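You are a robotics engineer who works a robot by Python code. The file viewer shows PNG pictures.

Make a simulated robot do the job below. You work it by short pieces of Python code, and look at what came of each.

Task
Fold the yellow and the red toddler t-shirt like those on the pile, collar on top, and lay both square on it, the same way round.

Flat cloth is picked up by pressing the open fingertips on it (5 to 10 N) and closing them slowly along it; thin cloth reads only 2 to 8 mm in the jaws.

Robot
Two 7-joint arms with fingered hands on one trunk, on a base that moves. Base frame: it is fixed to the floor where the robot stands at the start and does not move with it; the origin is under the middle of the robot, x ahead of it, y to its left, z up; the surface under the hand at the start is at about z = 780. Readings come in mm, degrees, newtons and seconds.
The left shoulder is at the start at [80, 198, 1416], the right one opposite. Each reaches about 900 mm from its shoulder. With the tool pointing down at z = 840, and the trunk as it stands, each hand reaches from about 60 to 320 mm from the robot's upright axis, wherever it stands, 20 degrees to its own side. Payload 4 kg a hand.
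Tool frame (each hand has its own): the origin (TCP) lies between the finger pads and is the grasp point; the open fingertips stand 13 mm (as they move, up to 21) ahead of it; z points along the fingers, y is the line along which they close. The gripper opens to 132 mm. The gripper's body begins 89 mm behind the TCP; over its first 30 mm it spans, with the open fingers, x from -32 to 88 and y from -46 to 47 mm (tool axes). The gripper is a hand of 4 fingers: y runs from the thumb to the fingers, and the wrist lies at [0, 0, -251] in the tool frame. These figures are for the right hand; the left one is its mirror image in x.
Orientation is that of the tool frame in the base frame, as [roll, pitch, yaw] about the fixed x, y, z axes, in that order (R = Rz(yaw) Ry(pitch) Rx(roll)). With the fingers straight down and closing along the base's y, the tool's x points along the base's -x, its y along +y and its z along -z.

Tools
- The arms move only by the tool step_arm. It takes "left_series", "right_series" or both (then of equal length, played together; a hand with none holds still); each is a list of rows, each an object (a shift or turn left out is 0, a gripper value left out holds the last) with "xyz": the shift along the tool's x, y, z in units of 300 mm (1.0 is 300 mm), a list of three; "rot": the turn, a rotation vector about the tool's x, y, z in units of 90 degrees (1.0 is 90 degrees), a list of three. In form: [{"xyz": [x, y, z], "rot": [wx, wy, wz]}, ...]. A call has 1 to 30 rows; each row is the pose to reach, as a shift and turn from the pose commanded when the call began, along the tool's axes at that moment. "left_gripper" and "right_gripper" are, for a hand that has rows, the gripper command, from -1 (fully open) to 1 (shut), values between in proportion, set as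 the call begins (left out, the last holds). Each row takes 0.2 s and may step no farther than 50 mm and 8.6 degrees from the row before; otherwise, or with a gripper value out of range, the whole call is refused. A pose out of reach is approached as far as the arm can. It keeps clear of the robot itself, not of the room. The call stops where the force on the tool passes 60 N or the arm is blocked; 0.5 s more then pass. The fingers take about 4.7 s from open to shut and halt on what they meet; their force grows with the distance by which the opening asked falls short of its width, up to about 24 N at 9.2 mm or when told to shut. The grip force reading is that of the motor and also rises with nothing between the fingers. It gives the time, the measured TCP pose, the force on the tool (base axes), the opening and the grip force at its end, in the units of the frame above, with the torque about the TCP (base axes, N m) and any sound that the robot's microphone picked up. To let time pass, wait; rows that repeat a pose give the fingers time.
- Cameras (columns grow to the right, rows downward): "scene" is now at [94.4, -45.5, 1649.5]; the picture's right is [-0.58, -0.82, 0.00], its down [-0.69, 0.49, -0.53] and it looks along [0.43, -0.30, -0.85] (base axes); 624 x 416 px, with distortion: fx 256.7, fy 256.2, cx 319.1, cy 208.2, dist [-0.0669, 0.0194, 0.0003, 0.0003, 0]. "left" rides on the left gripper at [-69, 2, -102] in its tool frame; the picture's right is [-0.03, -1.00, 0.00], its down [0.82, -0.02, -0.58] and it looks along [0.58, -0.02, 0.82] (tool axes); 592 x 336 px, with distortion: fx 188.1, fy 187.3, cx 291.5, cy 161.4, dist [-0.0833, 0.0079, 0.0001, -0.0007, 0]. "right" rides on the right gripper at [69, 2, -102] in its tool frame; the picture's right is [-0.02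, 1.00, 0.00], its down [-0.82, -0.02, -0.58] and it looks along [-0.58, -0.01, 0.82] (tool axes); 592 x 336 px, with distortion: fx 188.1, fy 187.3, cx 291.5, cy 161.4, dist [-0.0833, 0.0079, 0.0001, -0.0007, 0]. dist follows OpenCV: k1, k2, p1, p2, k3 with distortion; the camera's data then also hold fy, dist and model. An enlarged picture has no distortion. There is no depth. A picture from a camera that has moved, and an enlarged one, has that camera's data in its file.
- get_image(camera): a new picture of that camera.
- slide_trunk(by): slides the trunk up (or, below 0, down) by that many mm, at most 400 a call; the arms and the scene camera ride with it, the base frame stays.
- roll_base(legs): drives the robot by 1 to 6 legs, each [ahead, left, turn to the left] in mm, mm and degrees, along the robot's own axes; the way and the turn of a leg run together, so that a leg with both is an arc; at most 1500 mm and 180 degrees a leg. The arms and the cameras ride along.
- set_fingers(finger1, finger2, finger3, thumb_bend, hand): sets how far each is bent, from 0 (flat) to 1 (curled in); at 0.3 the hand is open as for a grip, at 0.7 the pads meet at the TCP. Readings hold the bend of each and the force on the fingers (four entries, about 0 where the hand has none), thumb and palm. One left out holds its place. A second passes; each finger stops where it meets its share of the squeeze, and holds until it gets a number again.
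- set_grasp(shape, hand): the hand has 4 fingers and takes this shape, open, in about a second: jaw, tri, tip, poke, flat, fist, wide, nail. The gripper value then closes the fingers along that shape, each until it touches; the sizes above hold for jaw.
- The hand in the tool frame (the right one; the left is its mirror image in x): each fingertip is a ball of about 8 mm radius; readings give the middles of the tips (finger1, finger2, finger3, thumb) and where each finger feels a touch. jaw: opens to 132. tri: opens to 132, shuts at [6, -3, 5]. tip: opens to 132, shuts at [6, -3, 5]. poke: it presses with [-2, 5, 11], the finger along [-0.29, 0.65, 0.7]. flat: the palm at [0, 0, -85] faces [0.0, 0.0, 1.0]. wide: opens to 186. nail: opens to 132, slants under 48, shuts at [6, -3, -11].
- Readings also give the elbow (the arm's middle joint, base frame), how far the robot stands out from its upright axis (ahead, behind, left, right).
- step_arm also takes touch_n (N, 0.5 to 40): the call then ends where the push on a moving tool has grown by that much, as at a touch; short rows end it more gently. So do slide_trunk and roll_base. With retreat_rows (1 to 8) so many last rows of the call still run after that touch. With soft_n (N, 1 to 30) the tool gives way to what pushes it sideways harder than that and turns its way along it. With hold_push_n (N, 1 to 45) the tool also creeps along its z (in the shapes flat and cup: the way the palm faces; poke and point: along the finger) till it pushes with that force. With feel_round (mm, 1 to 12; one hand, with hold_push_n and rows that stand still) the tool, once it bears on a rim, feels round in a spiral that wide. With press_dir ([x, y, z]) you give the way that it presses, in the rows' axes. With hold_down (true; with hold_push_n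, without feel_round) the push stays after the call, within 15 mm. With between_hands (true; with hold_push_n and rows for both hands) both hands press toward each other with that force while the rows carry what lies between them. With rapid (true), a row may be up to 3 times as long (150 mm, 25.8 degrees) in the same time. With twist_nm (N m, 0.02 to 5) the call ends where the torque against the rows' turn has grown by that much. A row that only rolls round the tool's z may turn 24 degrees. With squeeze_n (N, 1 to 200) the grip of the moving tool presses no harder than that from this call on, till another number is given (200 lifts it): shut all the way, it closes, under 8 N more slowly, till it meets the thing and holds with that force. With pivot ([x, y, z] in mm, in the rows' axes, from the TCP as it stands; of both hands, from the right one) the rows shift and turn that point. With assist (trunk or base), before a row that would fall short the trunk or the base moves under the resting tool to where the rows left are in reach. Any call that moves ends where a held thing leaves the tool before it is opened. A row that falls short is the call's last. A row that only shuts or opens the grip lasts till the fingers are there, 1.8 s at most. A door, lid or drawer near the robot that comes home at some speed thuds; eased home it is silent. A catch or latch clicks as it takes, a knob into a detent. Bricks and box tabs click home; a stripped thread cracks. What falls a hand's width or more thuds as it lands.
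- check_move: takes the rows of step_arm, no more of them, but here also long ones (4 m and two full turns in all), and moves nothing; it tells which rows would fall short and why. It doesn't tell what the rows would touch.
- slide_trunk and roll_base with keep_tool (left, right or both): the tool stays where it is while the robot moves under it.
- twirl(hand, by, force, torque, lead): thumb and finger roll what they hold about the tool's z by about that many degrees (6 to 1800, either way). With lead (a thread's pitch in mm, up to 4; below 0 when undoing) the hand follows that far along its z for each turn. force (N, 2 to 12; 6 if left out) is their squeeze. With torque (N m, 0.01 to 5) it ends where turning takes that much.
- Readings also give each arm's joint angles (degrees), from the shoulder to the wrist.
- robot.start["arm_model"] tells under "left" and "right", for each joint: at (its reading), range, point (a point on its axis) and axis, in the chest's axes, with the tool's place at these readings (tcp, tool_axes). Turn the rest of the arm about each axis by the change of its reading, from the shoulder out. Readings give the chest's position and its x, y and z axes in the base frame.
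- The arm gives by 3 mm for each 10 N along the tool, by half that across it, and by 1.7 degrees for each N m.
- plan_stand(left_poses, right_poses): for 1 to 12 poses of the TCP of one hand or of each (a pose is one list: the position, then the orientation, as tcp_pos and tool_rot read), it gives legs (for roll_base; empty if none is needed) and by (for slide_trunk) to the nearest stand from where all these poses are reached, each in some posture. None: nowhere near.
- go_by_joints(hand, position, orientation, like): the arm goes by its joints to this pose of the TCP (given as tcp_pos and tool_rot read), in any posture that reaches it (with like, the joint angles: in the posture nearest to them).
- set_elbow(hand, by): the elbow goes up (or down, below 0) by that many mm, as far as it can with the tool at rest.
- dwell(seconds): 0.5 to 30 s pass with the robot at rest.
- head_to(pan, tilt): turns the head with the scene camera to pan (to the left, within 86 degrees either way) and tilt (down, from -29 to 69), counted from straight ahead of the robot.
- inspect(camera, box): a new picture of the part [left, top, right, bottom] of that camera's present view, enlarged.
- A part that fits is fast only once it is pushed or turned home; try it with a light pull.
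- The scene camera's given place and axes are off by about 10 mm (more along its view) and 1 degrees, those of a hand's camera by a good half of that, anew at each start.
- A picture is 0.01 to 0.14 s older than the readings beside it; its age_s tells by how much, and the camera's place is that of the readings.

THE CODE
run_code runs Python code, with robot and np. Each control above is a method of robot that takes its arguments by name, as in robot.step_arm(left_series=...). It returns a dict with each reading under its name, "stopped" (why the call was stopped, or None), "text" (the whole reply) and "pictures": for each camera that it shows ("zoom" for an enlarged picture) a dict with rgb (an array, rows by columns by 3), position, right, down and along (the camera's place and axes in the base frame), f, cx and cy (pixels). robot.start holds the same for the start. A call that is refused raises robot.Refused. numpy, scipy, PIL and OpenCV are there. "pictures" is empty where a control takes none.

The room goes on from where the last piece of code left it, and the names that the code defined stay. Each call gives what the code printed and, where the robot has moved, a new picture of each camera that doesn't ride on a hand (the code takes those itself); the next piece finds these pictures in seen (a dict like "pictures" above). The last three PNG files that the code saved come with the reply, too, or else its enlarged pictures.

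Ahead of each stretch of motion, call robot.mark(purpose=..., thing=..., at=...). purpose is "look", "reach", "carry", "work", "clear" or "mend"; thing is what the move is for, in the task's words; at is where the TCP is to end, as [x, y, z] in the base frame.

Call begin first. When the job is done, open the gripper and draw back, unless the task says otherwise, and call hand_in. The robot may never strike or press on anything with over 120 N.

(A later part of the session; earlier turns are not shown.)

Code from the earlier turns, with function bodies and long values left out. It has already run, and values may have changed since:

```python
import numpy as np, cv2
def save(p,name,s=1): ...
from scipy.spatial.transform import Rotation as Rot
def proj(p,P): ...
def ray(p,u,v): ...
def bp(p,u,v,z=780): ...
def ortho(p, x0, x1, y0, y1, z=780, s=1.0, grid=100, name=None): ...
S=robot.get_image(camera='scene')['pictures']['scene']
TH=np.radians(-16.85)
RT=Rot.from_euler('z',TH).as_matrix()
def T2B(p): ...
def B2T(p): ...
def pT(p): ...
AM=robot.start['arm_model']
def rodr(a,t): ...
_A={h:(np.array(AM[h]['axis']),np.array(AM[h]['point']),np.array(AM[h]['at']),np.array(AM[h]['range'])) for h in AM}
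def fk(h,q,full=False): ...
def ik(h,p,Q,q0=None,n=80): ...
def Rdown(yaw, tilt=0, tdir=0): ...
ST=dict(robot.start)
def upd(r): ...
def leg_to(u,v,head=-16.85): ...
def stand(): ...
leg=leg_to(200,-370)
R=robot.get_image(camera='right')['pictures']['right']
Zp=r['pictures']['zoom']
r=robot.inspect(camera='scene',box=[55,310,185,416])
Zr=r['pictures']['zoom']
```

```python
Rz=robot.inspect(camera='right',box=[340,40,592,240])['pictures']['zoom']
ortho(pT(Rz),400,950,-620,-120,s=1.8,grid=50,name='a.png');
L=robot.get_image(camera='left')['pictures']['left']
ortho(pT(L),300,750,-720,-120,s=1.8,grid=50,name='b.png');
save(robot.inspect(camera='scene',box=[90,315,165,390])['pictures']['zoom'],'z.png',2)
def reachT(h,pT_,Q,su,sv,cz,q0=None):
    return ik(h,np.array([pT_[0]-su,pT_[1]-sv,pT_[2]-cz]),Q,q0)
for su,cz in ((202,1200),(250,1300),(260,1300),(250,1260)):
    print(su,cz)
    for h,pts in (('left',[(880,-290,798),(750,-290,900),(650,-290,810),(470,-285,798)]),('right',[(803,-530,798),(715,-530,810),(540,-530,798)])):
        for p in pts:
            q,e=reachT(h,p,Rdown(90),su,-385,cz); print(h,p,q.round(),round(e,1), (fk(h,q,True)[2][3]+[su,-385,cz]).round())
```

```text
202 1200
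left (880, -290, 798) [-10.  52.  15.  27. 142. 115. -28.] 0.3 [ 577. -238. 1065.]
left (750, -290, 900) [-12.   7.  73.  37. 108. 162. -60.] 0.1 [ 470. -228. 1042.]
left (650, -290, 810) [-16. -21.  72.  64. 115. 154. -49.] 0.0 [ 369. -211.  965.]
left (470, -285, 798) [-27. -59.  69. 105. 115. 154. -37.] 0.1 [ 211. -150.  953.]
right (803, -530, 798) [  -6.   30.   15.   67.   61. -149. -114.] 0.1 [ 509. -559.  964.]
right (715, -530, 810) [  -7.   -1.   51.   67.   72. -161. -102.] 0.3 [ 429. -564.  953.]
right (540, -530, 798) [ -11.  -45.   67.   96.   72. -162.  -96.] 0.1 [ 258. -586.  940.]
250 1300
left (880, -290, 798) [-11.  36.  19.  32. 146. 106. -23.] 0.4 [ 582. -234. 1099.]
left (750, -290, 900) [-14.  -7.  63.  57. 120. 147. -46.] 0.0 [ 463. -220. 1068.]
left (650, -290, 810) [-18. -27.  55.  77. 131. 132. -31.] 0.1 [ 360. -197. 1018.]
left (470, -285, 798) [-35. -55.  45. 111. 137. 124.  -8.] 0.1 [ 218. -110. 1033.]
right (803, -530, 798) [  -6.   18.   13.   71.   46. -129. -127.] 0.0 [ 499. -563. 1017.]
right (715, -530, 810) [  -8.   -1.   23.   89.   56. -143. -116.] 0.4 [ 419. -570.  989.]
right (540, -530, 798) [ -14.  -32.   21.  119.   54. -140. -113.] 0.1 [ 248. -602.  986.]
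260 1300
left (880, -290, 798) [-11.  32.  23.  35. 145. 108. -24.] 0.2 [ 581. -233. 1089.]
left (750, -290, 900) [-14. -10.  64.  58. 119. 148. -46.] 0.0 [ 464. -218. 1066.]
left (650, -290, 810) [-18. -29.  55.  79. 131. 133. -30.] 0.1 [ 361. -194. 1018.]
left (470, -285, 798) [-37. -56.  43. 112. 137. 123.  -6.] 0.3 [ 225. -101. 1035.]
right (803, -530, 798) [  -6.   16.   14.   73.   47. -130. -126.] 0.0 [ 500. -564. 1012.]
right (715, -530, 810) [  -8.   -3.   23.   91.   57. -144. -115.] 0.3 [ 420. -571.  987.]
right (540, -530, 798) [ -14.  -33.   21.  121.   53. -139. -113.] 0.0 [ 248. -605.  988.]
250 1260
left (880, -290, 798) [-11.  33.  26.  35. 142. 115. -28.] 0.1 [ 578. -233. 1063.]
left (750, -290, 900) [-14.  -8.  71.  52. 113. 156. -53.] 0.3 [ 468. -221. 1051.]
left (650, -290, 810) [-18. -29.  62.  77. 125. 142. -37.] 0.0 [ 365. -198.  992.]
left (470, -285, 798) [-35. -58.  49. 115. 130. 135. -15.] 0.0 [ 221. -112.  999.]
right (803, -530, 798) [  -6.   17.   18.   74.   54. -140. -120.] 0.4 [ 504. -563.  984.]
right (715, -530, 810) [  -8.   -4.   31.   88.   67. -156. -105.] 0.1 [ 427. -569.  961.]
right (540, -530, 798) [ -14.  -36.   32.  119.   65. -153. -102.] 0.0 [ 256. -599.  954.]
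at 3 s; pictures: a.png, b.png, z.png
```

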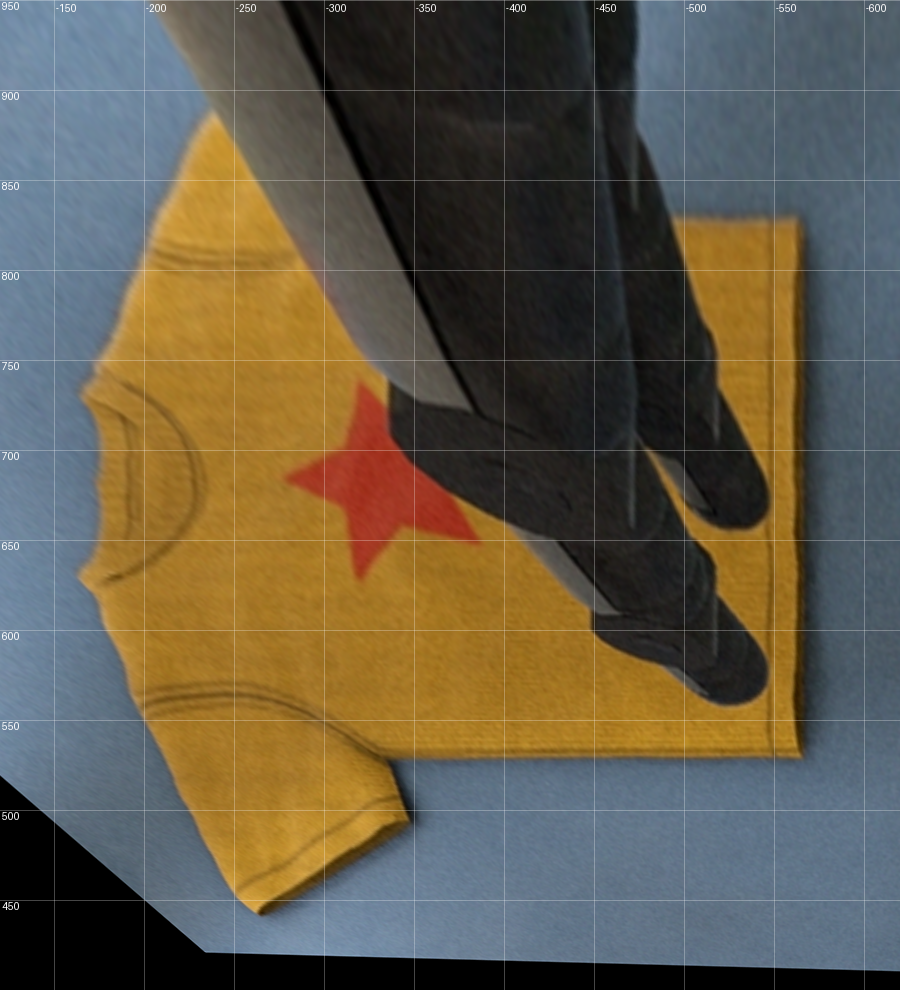

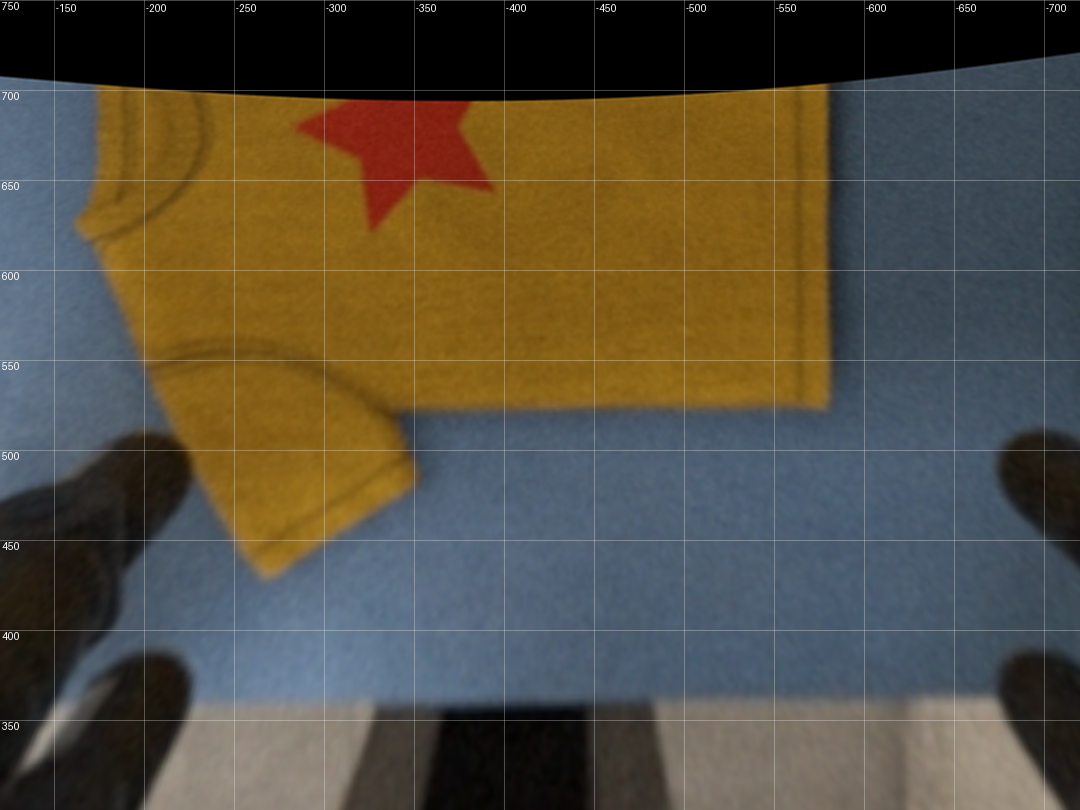

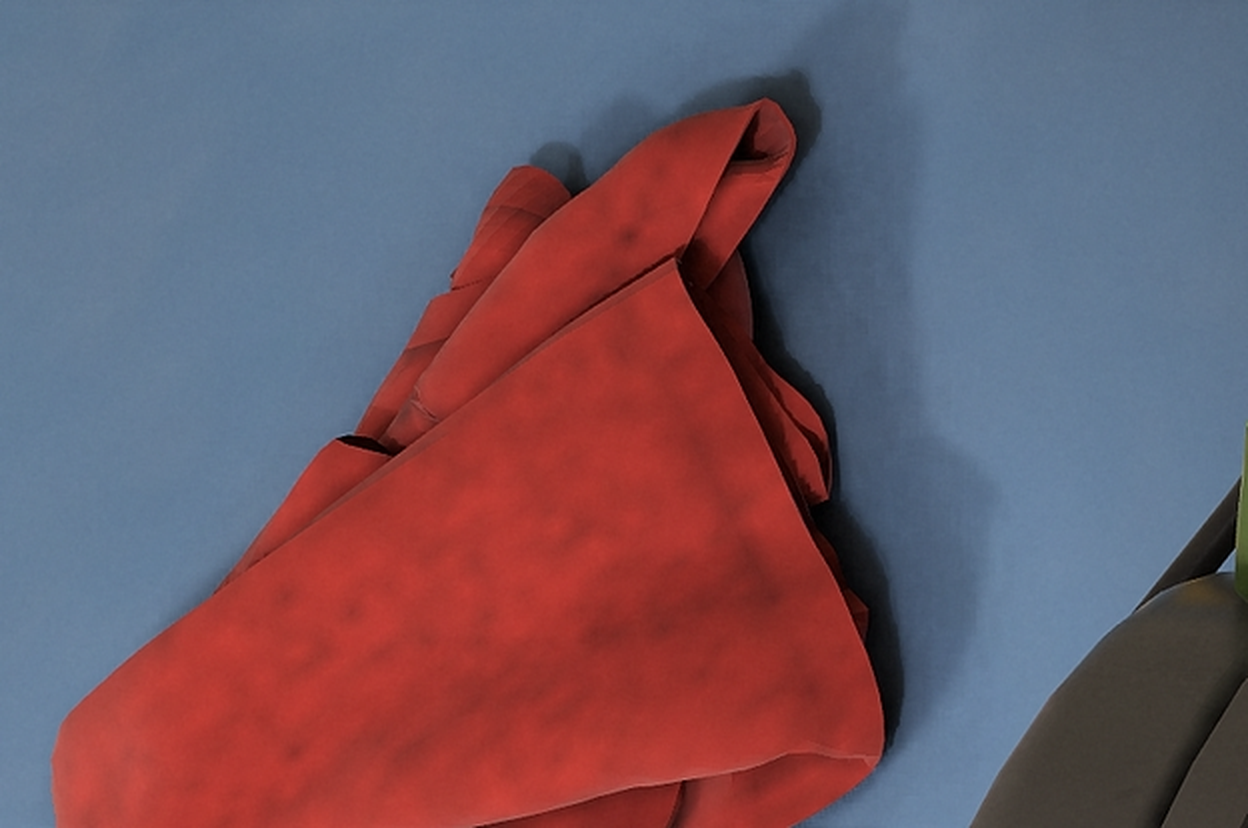

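```python
from scipy.interpolate import PchipInterpolator, CubicSpline
from scipy.spatial.transform import Slerp
def pose(h):
    return B2T(ST[h+'_tcp_pos']), RT.T@Rot.from_euler('xyz',ST[h+'_tool_rot'],degrees=True).as_matrix()
def mkrows(h,seq,start=None):
    p0,Q0=pose(h) if start is None else start
    return [dict(xyz=(Q0.T@(np.array(p)-p0)/300).tolist(),rot=(Rot.from_matrix(Q0.T@Q).as_rotvec()/(np.pi/2)).tolist()) for p,Q in seq]
def curve(h,wps,start=None,ts=None):
    p0,Q0=pose(h) if start is None else start
    P=[p0]+[np.array(w[0],float) for w in wps]; Qs=[Q0]
    for w in wps: Qs.append(Qs[-1] if w[1] is None else w[1])
    if ts is None:
        d=[max(np.linalg.norm(P[i+1]-P[i]),5.5*np.degrees(Rot.from_matrix(Qs[i].T@Qs[i+1]).magnitude()),1e-3) for i in range(len(wps))]
        ts=np.r_[0,np.cumsum(d)]/sum(d)
    else: ts=np.r_[0,ts]
    f=PchipInterpolator(ts,np.array(P)); sl=Slerp(ts,Rot.from_matrix(np.array(Qs)))
    return lambda t:(f(min(t,1.0)),sl(min(t,ts[-1])).as_matrix())
def ease(t): return 0.5*t+0.5*(3*t*t-2*t**3)
def sample(cs,step=35,deg=7,nmin=1):
    for n in range(nmin,200):
        out={h:[c(ease(i/n)) for i in range(n+1)] for h,c in cs.items()}
        ok=all(np.linalg.norm(s[i+1][0]-s[i][0])<=step and np.degrees(Rot.from_matrix(s[i][1].T@s[i+1][1]).magnitude())<=deg for s in out.values() for i in range(n))
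        if ok: return {h:s[1:] for h,s in out.items()}
def gval(gap): return float(np.clip(1-gap/66,-1,1))
def brief(r=None):
    if r is not None and r.get('stopped'): print('STOPPED:',r['stopped'])
    for h in('left','right'):
        p,Q=pose(h); print(h,p.round(1),'z',Q[:,2].round(2),'y',Q[:,1].round(2),'F',B2T(ST[h+'_contact_force']).round(1),'gap',ST[h+'_finger_gap'],'grip',ST[h+'_finger_force'],'ff',ST[h+'_finger forces'])
    if r is not None:
        known=('clock','left_','right_','trunk travel','robot x','stands out','chest ','head pan','at ')
        for l in r['text'].split('\n'):
            if not l.startswith(known): print('>>',l)
def play(seqs,gl=None,gr=None,check=False,**kw):
    n=len(next(iter(seqs.values()))); r=None
    nch=int(np.ceil(n/30)); ch=int(np.ceil(n/nch))
    for a in range(0,n,ch):
        args={h+'_series':mkrows(h,s[a:a+ch]) for h,s in seqs.items()}
        if check:
            print(robot.check_move(**args)['text']); continue
        if gl is not None: args['left_gripper']=gval(gl)
        if gr is not None: args['right_gripper']=gval(gr)
        r=upd(robot.step_arm(**args,**kw))
        if r.get('stopped'): break
    if r is not None: brief(r)
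    return r
def move(left=None,right=None,gl=None,gr=None,step=35,deg=7,nmin=1,ts=None,hold=0,check=False,**kw):
    cs={}
    if left is not None: cs['left']=curve('left',left,ts=ts)
    if right is not None: cs['right']=curve('right',right,ts=ts)
    s=sample(cs,step,deg,nmin)
    for h in s: s[h]+= [s[h][-1]]*hold
    return play(s,gl,gr,check,**kw)
def mark(purpose,thing,at): robot.mark(purpose=purpose,thing=thing,at=[float(round(a)) for a in T2B(at)])
def cam(c): return robot.get_image(camera=c)['pictures'][c]
def zoomT(c,u0,u1,v0,v1,z=785):
    p=pT(cam(c)); uv=proj(p,np.array([[u,v,z] for u in np.linspace(u0,u1,5) for v in np.linspace(v0,v1,5)]))
    H,W=p['rgb'].shape[:2]
    b=[max(0,np.nanmin(uv[:,0])-3),max(0,np.nanmin(uv[:,1])-3),min(W,np.nanmax(uv[:,0])+3),min(H,np.nanmax(uv[:,1])+3)]
    return robot.inspect(camera=c,box=[int(x) for x in b])['pictures']['zoom']
def top(c,u0,u1,v0,v1,z=785,name='a.png',grid=50,s=None):
    Z=zoomT(c,u0,u1,v0,v1,z)
    if s is None: s=min(1200/(v1-v0),900/(u1-u0))
    ortho(pT(Z),u0,u1,v0,v1,z=z,s=s,grid=grid,name=name); return Z
mark('reach','yellow t-shirt, far sleeve and hem corner',[880,-290,850])
r=upd(robot.roll_base(legs=[[55,0,0]])); print(r['stopped'],stand())
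r=upd(robot.slide_trunk(by=-110)); brief(r); print(ST['chest position'])
r=upd(robot.head_to(pan=0,tilt=58))
r=move(left=[((740,-350,915),Rdown(45)),((880,-288,860),Rdown(90))],right=[((660,-630,900),Rdown(45)),((808,-535,860),Rdown(90))],gl=40,gr=40)
print(ST['left_fingertips'],ST['right_fingertips'],ST['chest position'])
top('left',720,960,-420,-150,name='a.png'); top('right',680,920,-640,-380,name='b.png');
```

```text
None (array([ 252.6, -382.7]), -16.9)
left [ 639.7 -438.   897.9] z [-0.  0. -1.] y [0. 1. 0.] F [ 0.3  0.7 -1.3] gap 131.9 grip 0.0 ff [0.0, 0.1, 0.0, 0.0, 0.0, 0.0]
right [ 555.8 -730.9  869.5] z [ 0.  0. -1.] y [0. 1. 0.] F [-0.1  1.2  0.1] gap 131.9 grip 0.1 ff [0.0, 0.0, 0.1, 0.0, 0.0, 0.1]
[132.7, -443.2, 1308.3]
left [ 879.6 -287.8  859.2] z [-0. -0. -1.] y [-1. -0.  0.] F [ 0.  -0.7 -0.4] gap 40.3 grip 0.1 ff [0.0, 0.0, 0.0, 0.0, 0.0, 0.1]
right [ 807.6 -534.9  860.1] z [ 0.   -0.01 -1.  ] y [-1.  0. -0.] F [ 0.9  0.6 -1.6] gap 39.4 grip 0.1 ff [0.0, 0.0, 0.0, 0.0, 0.0, 0.0]
>> left joints allow a turn about the tool's z of: [150.0, -200.0]
>> right joints allow a turn about the tool's z of: [310.0, -60.0]
[[-18.6, 27.9, 4.8], [17.5, 27.9, 5.1], [18.0, -28.0, 5.0], [-17.1, -27.1, 5.2]] [[18.4, 28.0, 5.0], [-18.3, 28.4, 5.2], [-17.5, -27.7, 5.1], [17.0, -27.2, 5.6]] [135.6, -443.3, 1308.3]
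at 13 s; pictures: scene, a.png, b.png
```

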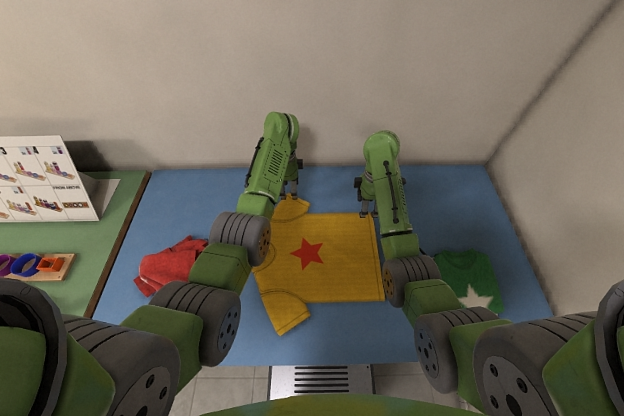

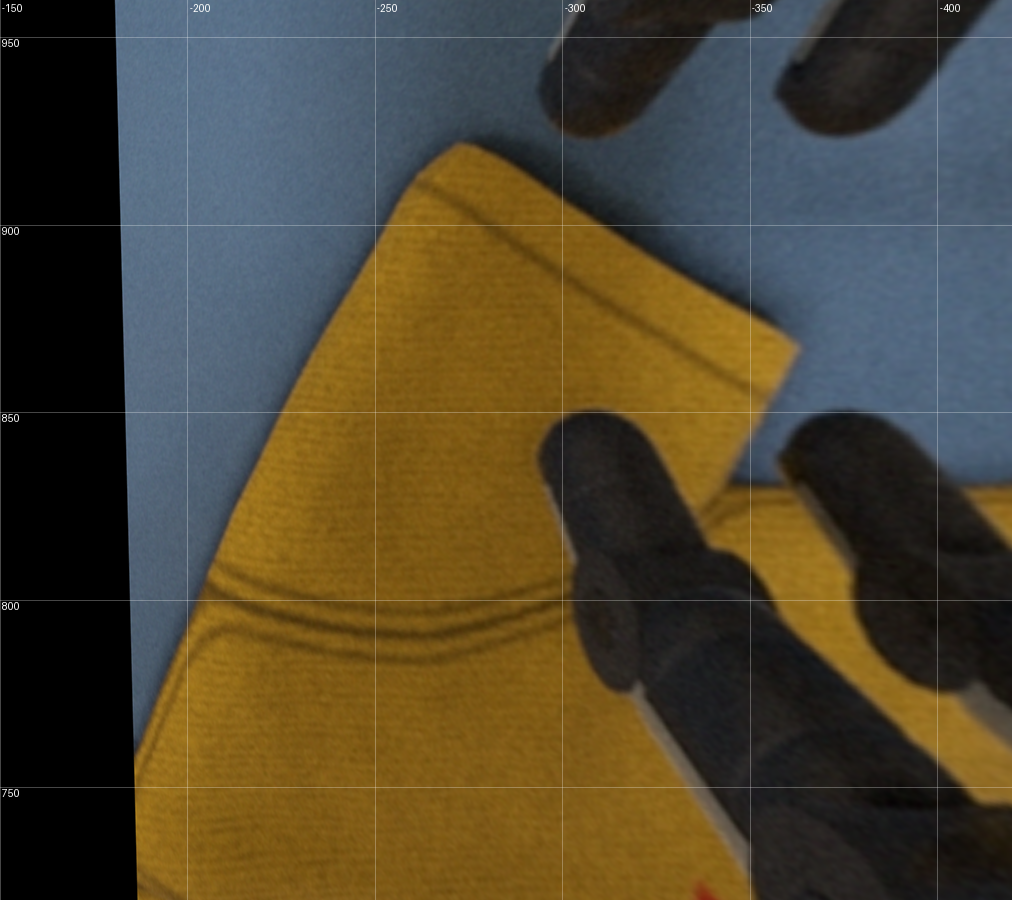

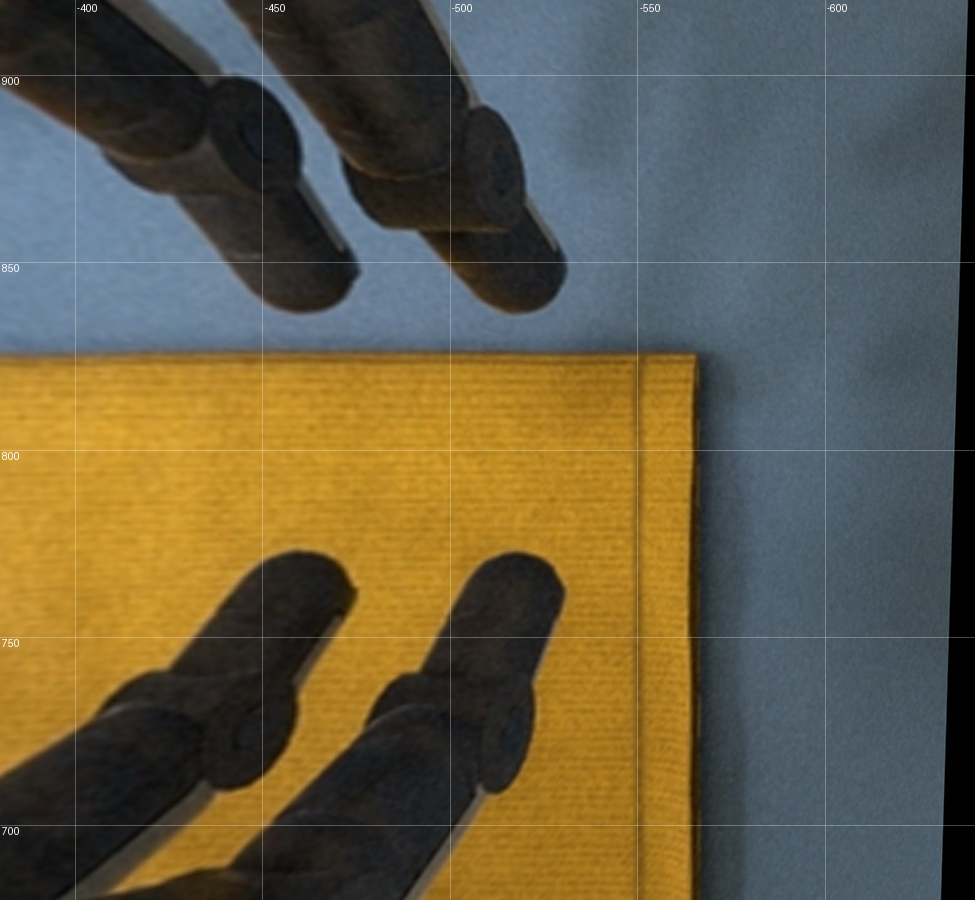

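```python
Zs=top('scene',380,980,-980,-100,z=783,name='a.png'); 
save(robot.inspect(camera='scene',box=[420,235,520,330])['pictures']['zoom'],'z.png',1.5)
save(cam('right'),'r.png',2)
print(pT(Zs)['position'])
```

```text
[ 365.98506535 -385.25307519 1542.2       ]
at 13 s; pictures: a.png, z.png, r.png
```

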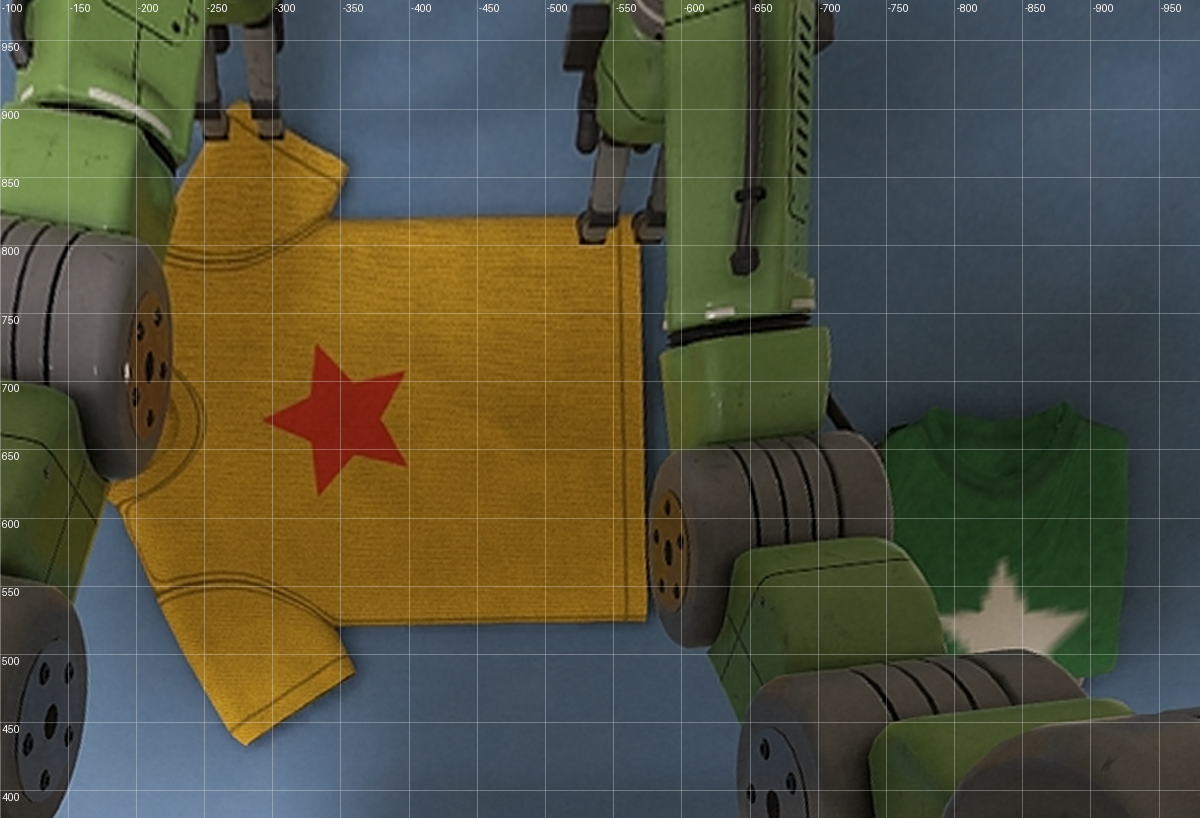

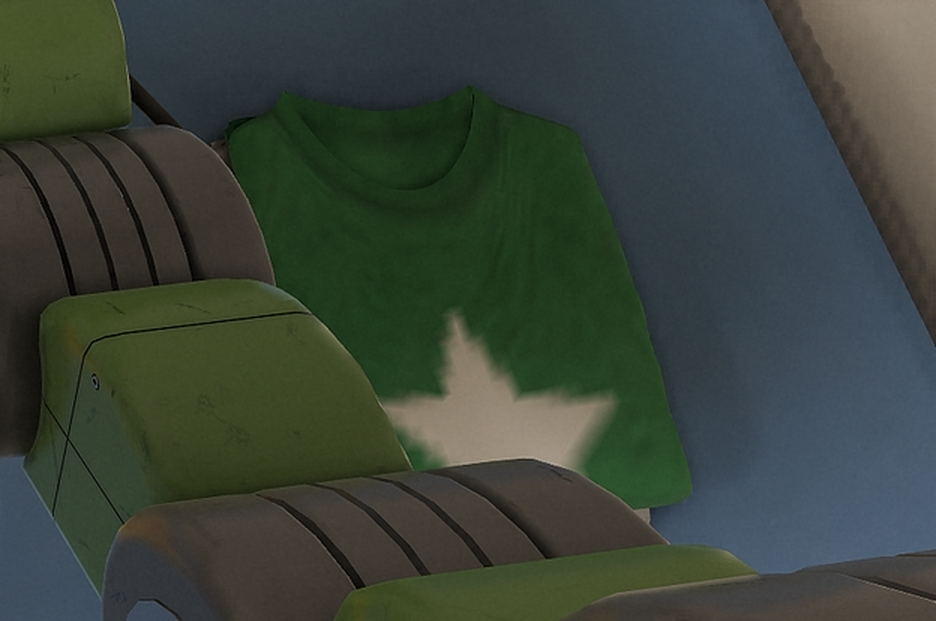

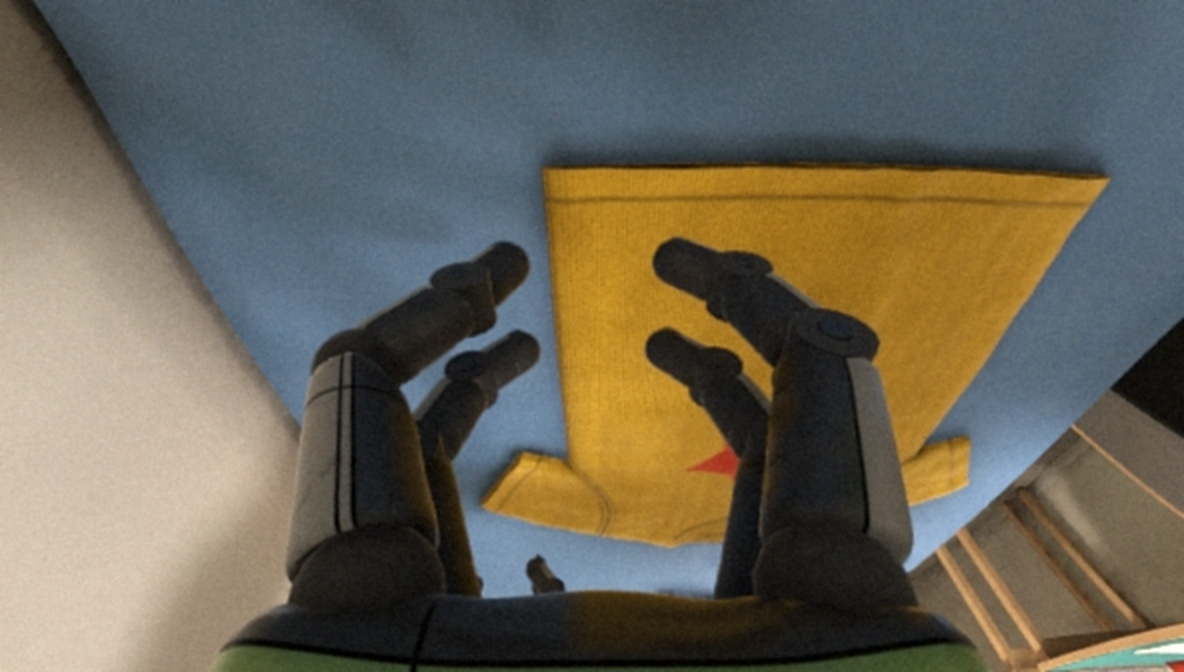

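```python
Z=zoomT('left',600,760,-270,-150); save(Z,'z.png',2)
Z=zoomT('scene',590,730,-280,-150); save(Z,'z2.png',1.5)
Z=zoomT('scene',480,760,-30,230); save(Z,'z3.png',2)
```

```text
at 13 s; pictures: z.png, z2.png, z3.png
```

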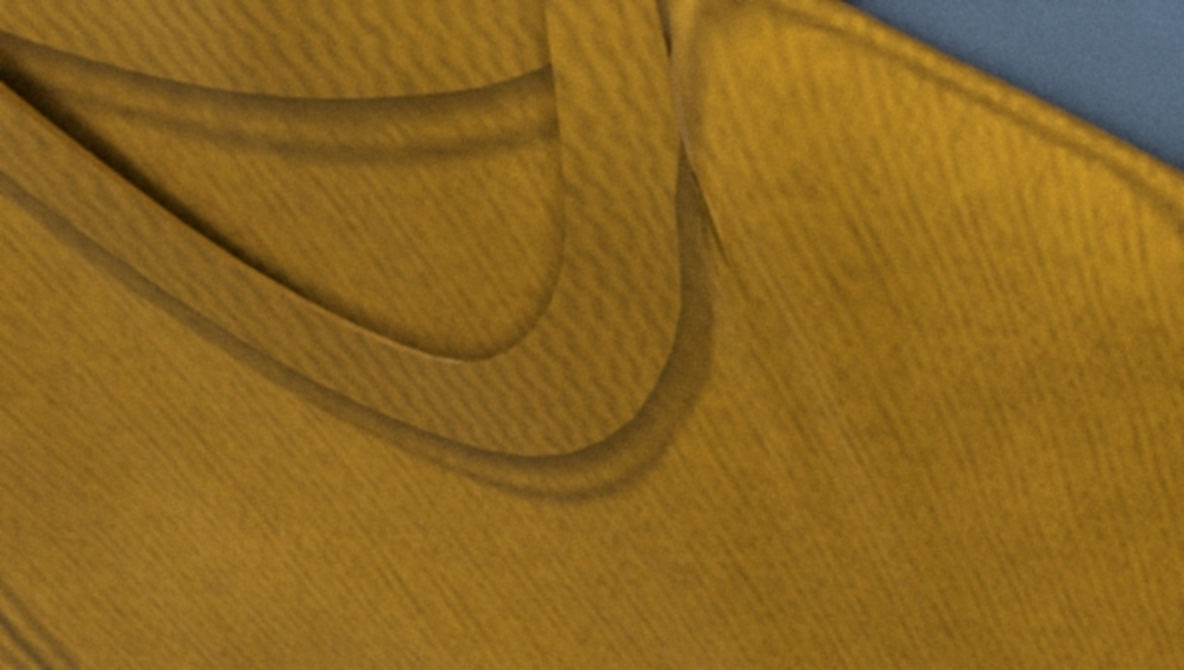

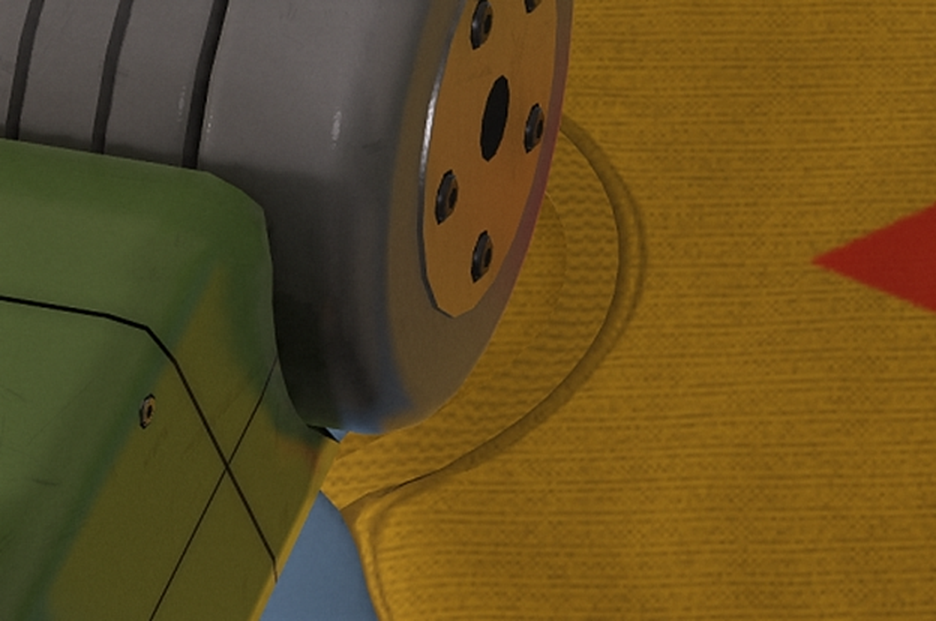

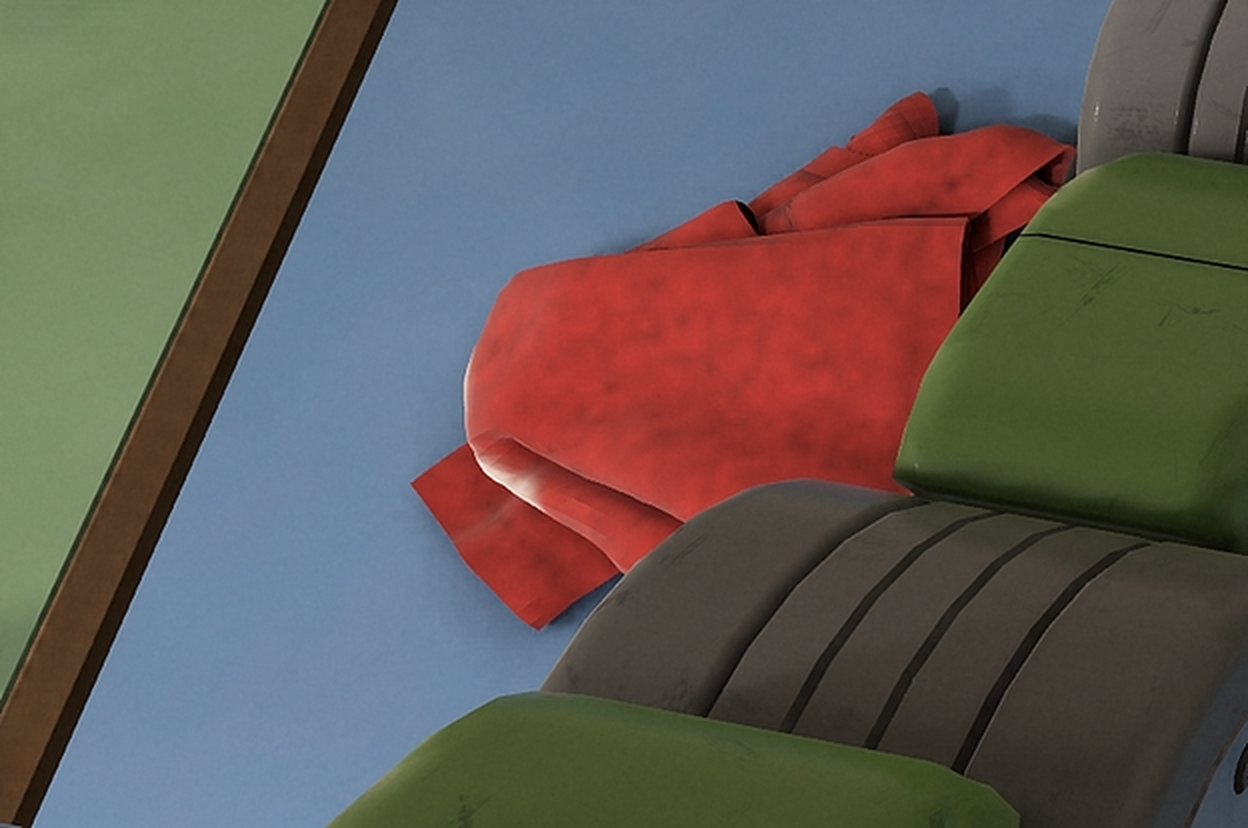

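```python
def still(hands,n,gl=None,gr=None,**kw):
    args={h+'_series':[dict(xyz=[0,0,0])]*n for h in hands}
    if gl is not None: args['left_gripper']=gval(gl)
    if gr is not None: args['right_gripper']=gval(gr)
    r=upd(robot.step_arm(**args,**kw)); brief(r); return r
mark('reach','yellow t-shirt, far sleeve and hem corner',[879,-288,794])
r=move(left=[((879,-288,801),Rdown(90))],right=[((800,-533,801),Rdown(90))],step=20)
r=still(['left','right'],6,hold_push_n=7)
save(cam('left'),'l.png',2); save(cam('right'),'r.png',2)
```

```text
left [ 879.1 -287.4  801.1] z [-0. -0. -1.] y [-1. -0.  0.] F [ 0.9  0.1 -1.6] gap 40.3 grip 0.1 ff [0.0, 0.1, 0.0, 0.0, 0.0, 0.0]
right [ 799.8 -532.3  801. ] z [-0.  0. -1.] y [-1. -0. -0.] F [ 0.2 -0.1  1.3] gap 39.4 grip 0.1 ff [0.0, 0.0, 0.0, 0.1, 0.1, 0.0]
>> left joints allow a turn about the tool's z of: [150.0, -190.0]
>> right joints allow a turn about the tool's z of: [310.0, -40.0]
left [ 879.7 -287.9  795.5] z [-0.  0. -1.] y [-1. -0. -0.] F [-1.3 -0.3  7. ] gap 39.1 grip 0.0 ff [0.1, 0.0, 0.0, 0.0, 0.0, 0.0]
right [ 799.8 -532.5  795.2] z [-0.    0.01 -1.  ] y [-1.   -0.01  0.  ] F [-0.2  0.3  6. ] gap 40.0 grip 0.1 ff [0.0, 0.1, 0.0, 0.0, 0.1, 0.1]
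>> left joints allow a turn about the tool's z of: [150.0, -190.0]
>> right joints allow a turn about the tool's z of: [310.0, -40.0]
at 16 s; pictures: scene, l.png, r.png
```

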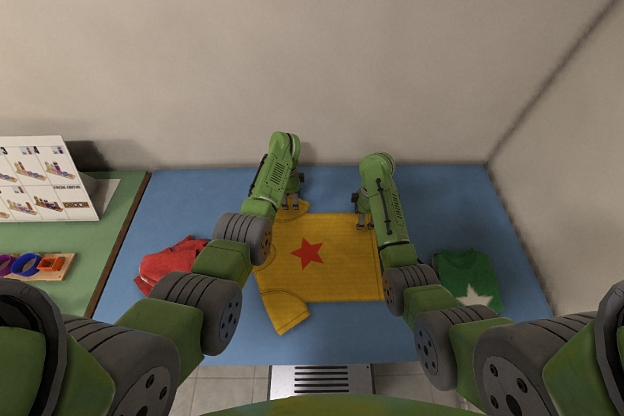

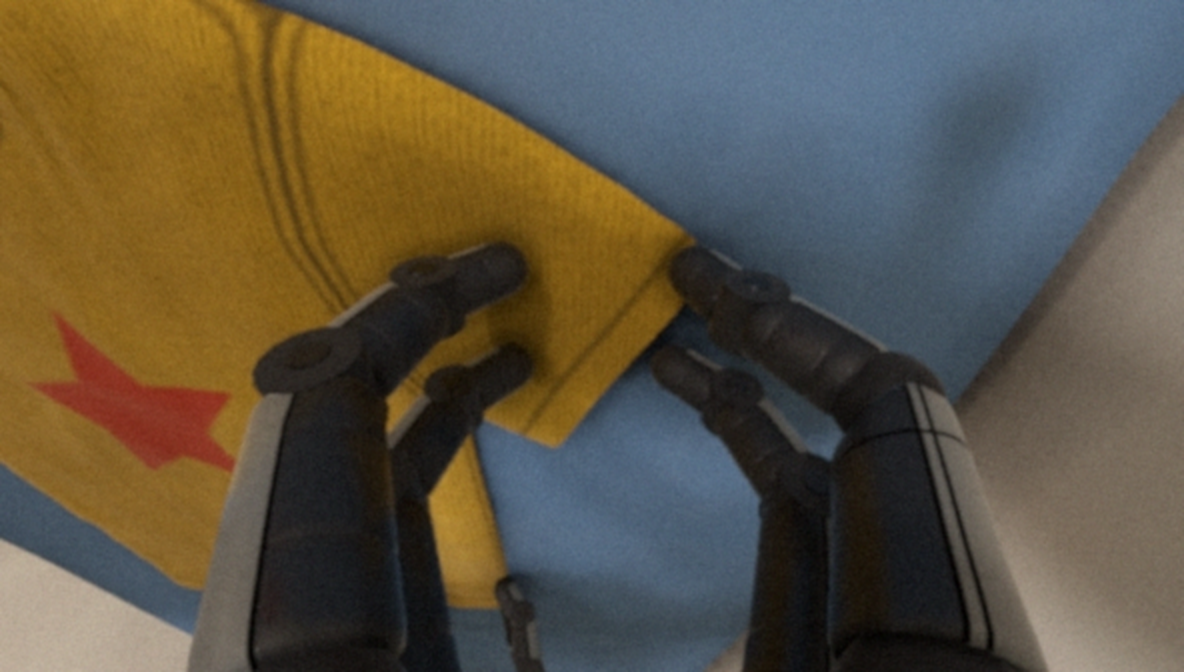

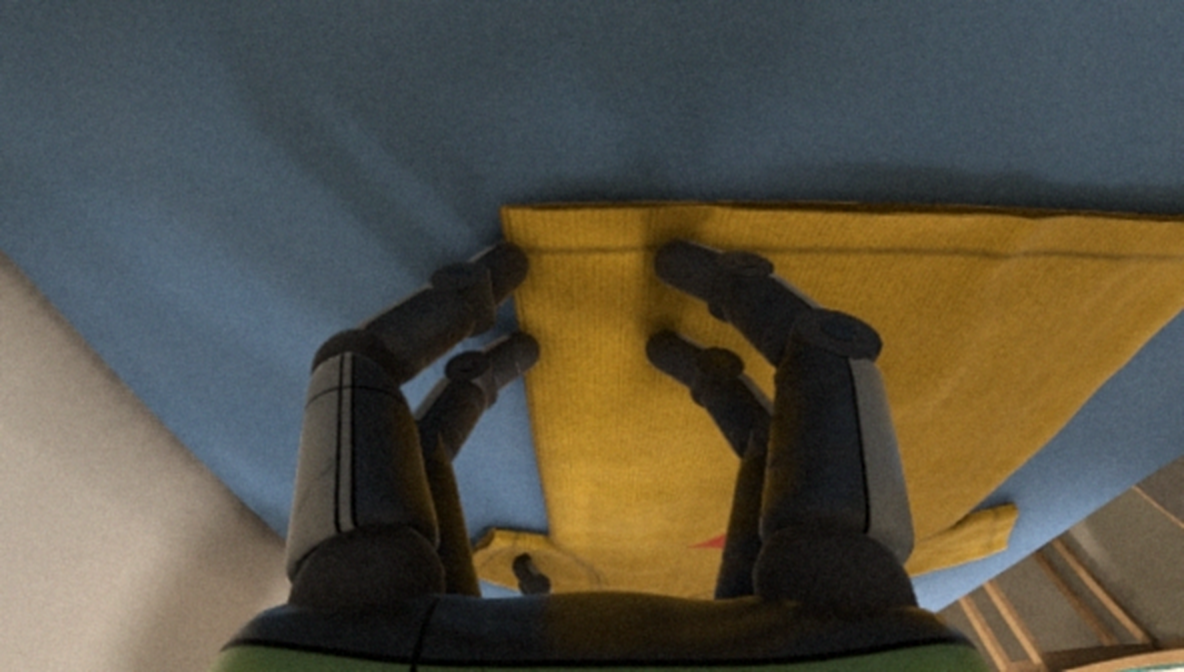

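```python
r=still(['left','right'],10,gl=0,gr=0,hold_push_n=7)
print(ST['left_fingertips'],ST['right_fingertips'])
save(cam('left'),'l.png',2); save(cam('right'),'r.png',2)
```

```text
left [ 880.4 -288.3  796.1] z [ 0.01  0.   -1.  ] y [-1.   -0.   -0.01] F [-3.1  0.6  8.9] gap 0.0 grip 24.4 ff [0.1, 0.1, 0.0, 0.0, 0.0, 0.0]
right [ 800.5 -532.1  795.9] z [ 0.    0.01 -1.  ] y [-1. -0. -0.] F [0.8 1.2 6.9] gap 0.0 grip 24.0 ff [0.1, 0.0, 0.0, 0.1, 0.0, 0.0]
>> left joints allow a turn about the tool's z of: [150.0, -190.0]
>> right joints allow a turn about the tool's z of: [310.0, -40.0]
[[-17.6, 12.0, 6.0], [19.1, 10.6, 6.1], [18.1, -4.9, 6.0], [-18.0, -4.0, 5.4]] [[18.4, 13.1, 5.8], [-17.3, 10.9, 6.2], [-17.6, -4.7, 7.0], [18.0, -1.9, 5.8]]
at 20 s; pictures: scene, l.png, r.png
```

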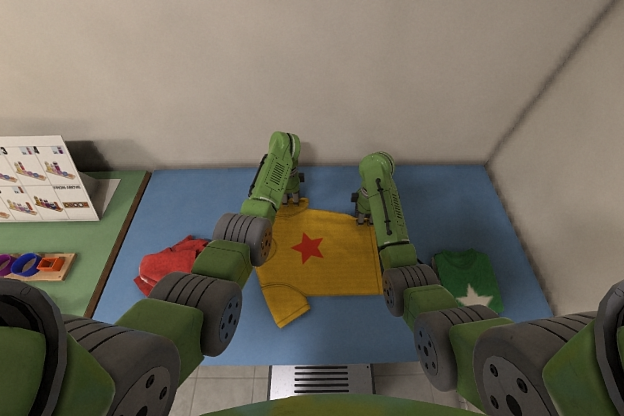

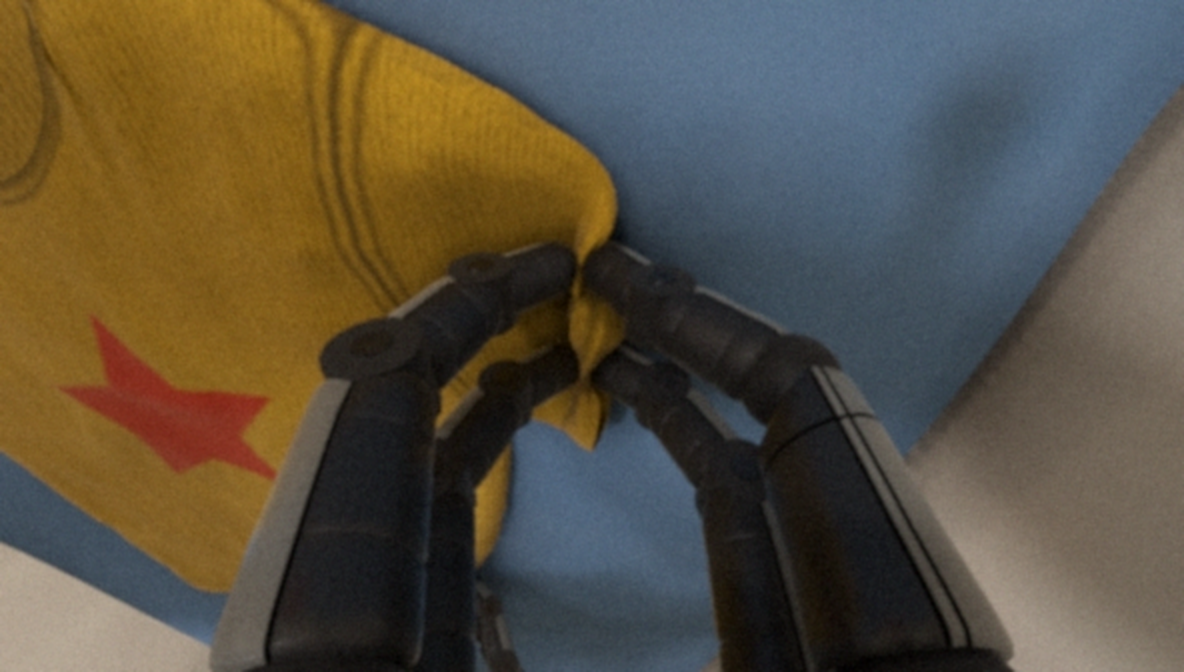

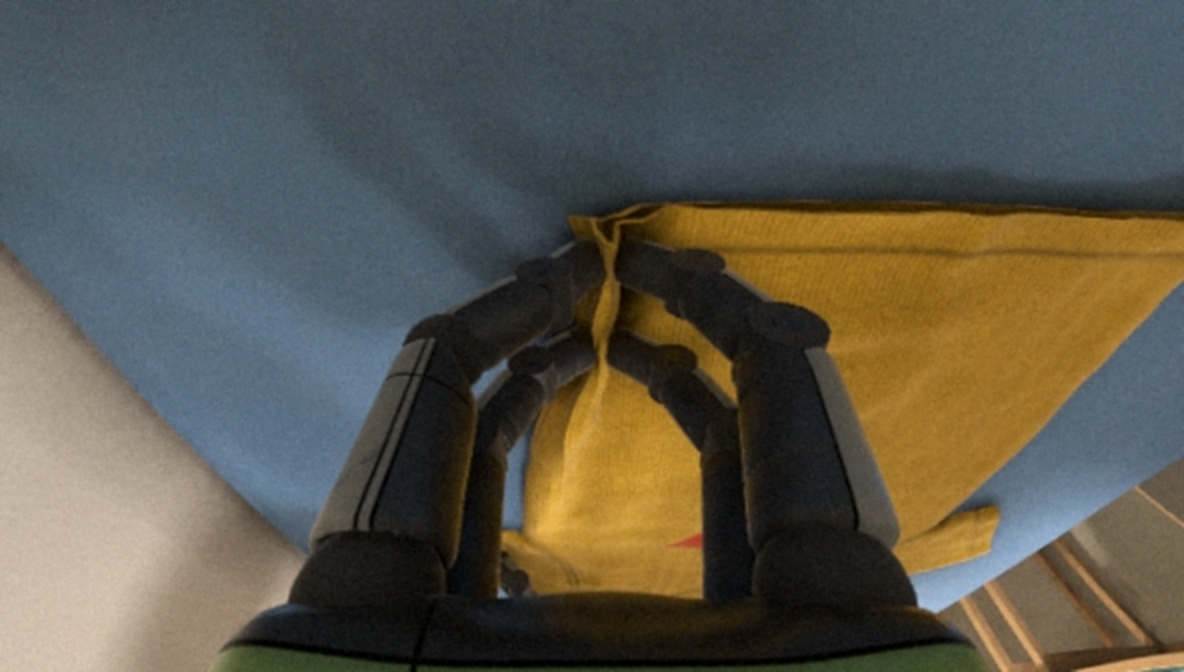

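```python
def simulate(seqs):
    cp=B2T(ST['chest position'])
    for h,s in seqs.items():
        q=np.array(ST[h+'_joint angles']); worst=0; qs=[]
        for p,Q in s:
            q,e=ik(h,p-cp,Q,q); worst=max(worst,e); qs.append(q)
        qs=np.array(qs); print(h,'worst',round(worst,1),'min',qs.min(0).round(),'max',qs.max(0).round())
Lw=[((872,-288,900),Rdown(90,5)),((880,-288,1080),Rdown(90,28)),((905,-288,1270),Rdown(90,50))]
Rw=[((812,-531,850),Rdown(90,5)),((868,-531,1003),Rdown(90,28)),((905,-531,1190),Rdown(90,50))]
ts=[0.25,0.6,1.0]
s=sample({'left':curve('left',Lw,ts=ts),'right':curve('right',Rw,ts=ts)},step=32)
print(len(s['left'])); simulate(s); play(s,check=True)
print([round(np.linalg.norm(a[0]-b[0])) for a,b in zip(s['left'],s['right'])], np.linalg.norm(pose('left')[0]-pose('right')[0]))
```

```text
21
left worst 0.5 min [-15.   9.  19.  38. 119. 109. -43.] max [-11.  32.  66.  69. 145. 137. -24.]
right worst 0.5 min [  -8.   11.   14.   73.   44. -135. -129.] max [  -6.   21.   35.   99.   50. -128. -124.]
every row is in reach
left fingertips at the last pose, as now bent (base frame): [[784.0, -519.0, 1252.0], [775.0, -553.0, 1254.0], [785.0, -556.0, 1266.0], [794.0, -522.0, 1265.0]]
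right fingertips at the last pose, as now bent (base frame): [[704.0, -787.0, 1173.0], [716.0, -753.0, 1175.0], [726.0, -756.0, 1187.0], [714.0, -790.0, 1185.0]]
[256, 255, 255, 255, 255, 255, 256, 256, 255, 255, 255, 255, 256, 256, 256, 257, 257, 256, 256, 256, 256] 256.55894059650296
at 20 s; pictures: scene
```

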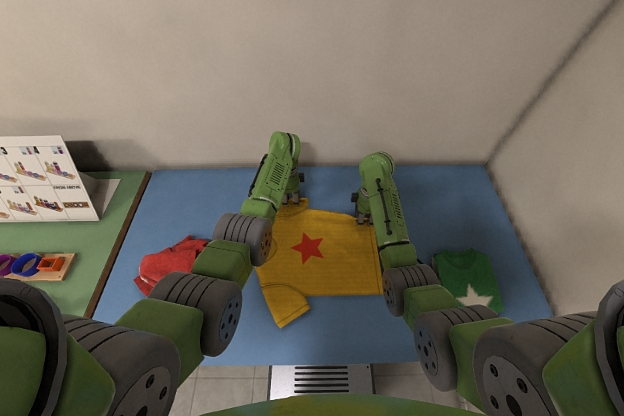

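```python
mark('work','yellow t-shirt, turn it face down',[905,-288,1270])
r=play(s)
save(cam('left'),'l.png',2); save(cam('right'),'r.png',2)
save(robot.inspect(camera='scene',box=[220,20,440,240])['pictures']['zoom'],'z.png',2)
```

```text
left [ 904.8 -286.7 1265.6] z [ 0.76 -0.   -0.65] y [-0.65  0.   -0.76] F [-0.5  0.  -4.7] gap 0.0 grip 23.7 ff [0.1, 0.1, 0.0, 0.0, 0.0, 0.0]
right [ 906.6 -531.1 1186.8] z [ 0.76  0.   -0.65] y [-0.65 -0.   -0.76] F [0.5 4.5 0.2] gap 0.0 grip 23.6 ff [0.0, 0.0, 0.0, 0.0, 0.0, 0.0]
>> left joints allow a turn about the tool's z of: [140.0, -240.0]
>> right joints allow a turn about the tool's z of: [310.0, -50.0]
at 26 s; pictures: scene, l.png, r.png, z.png
```

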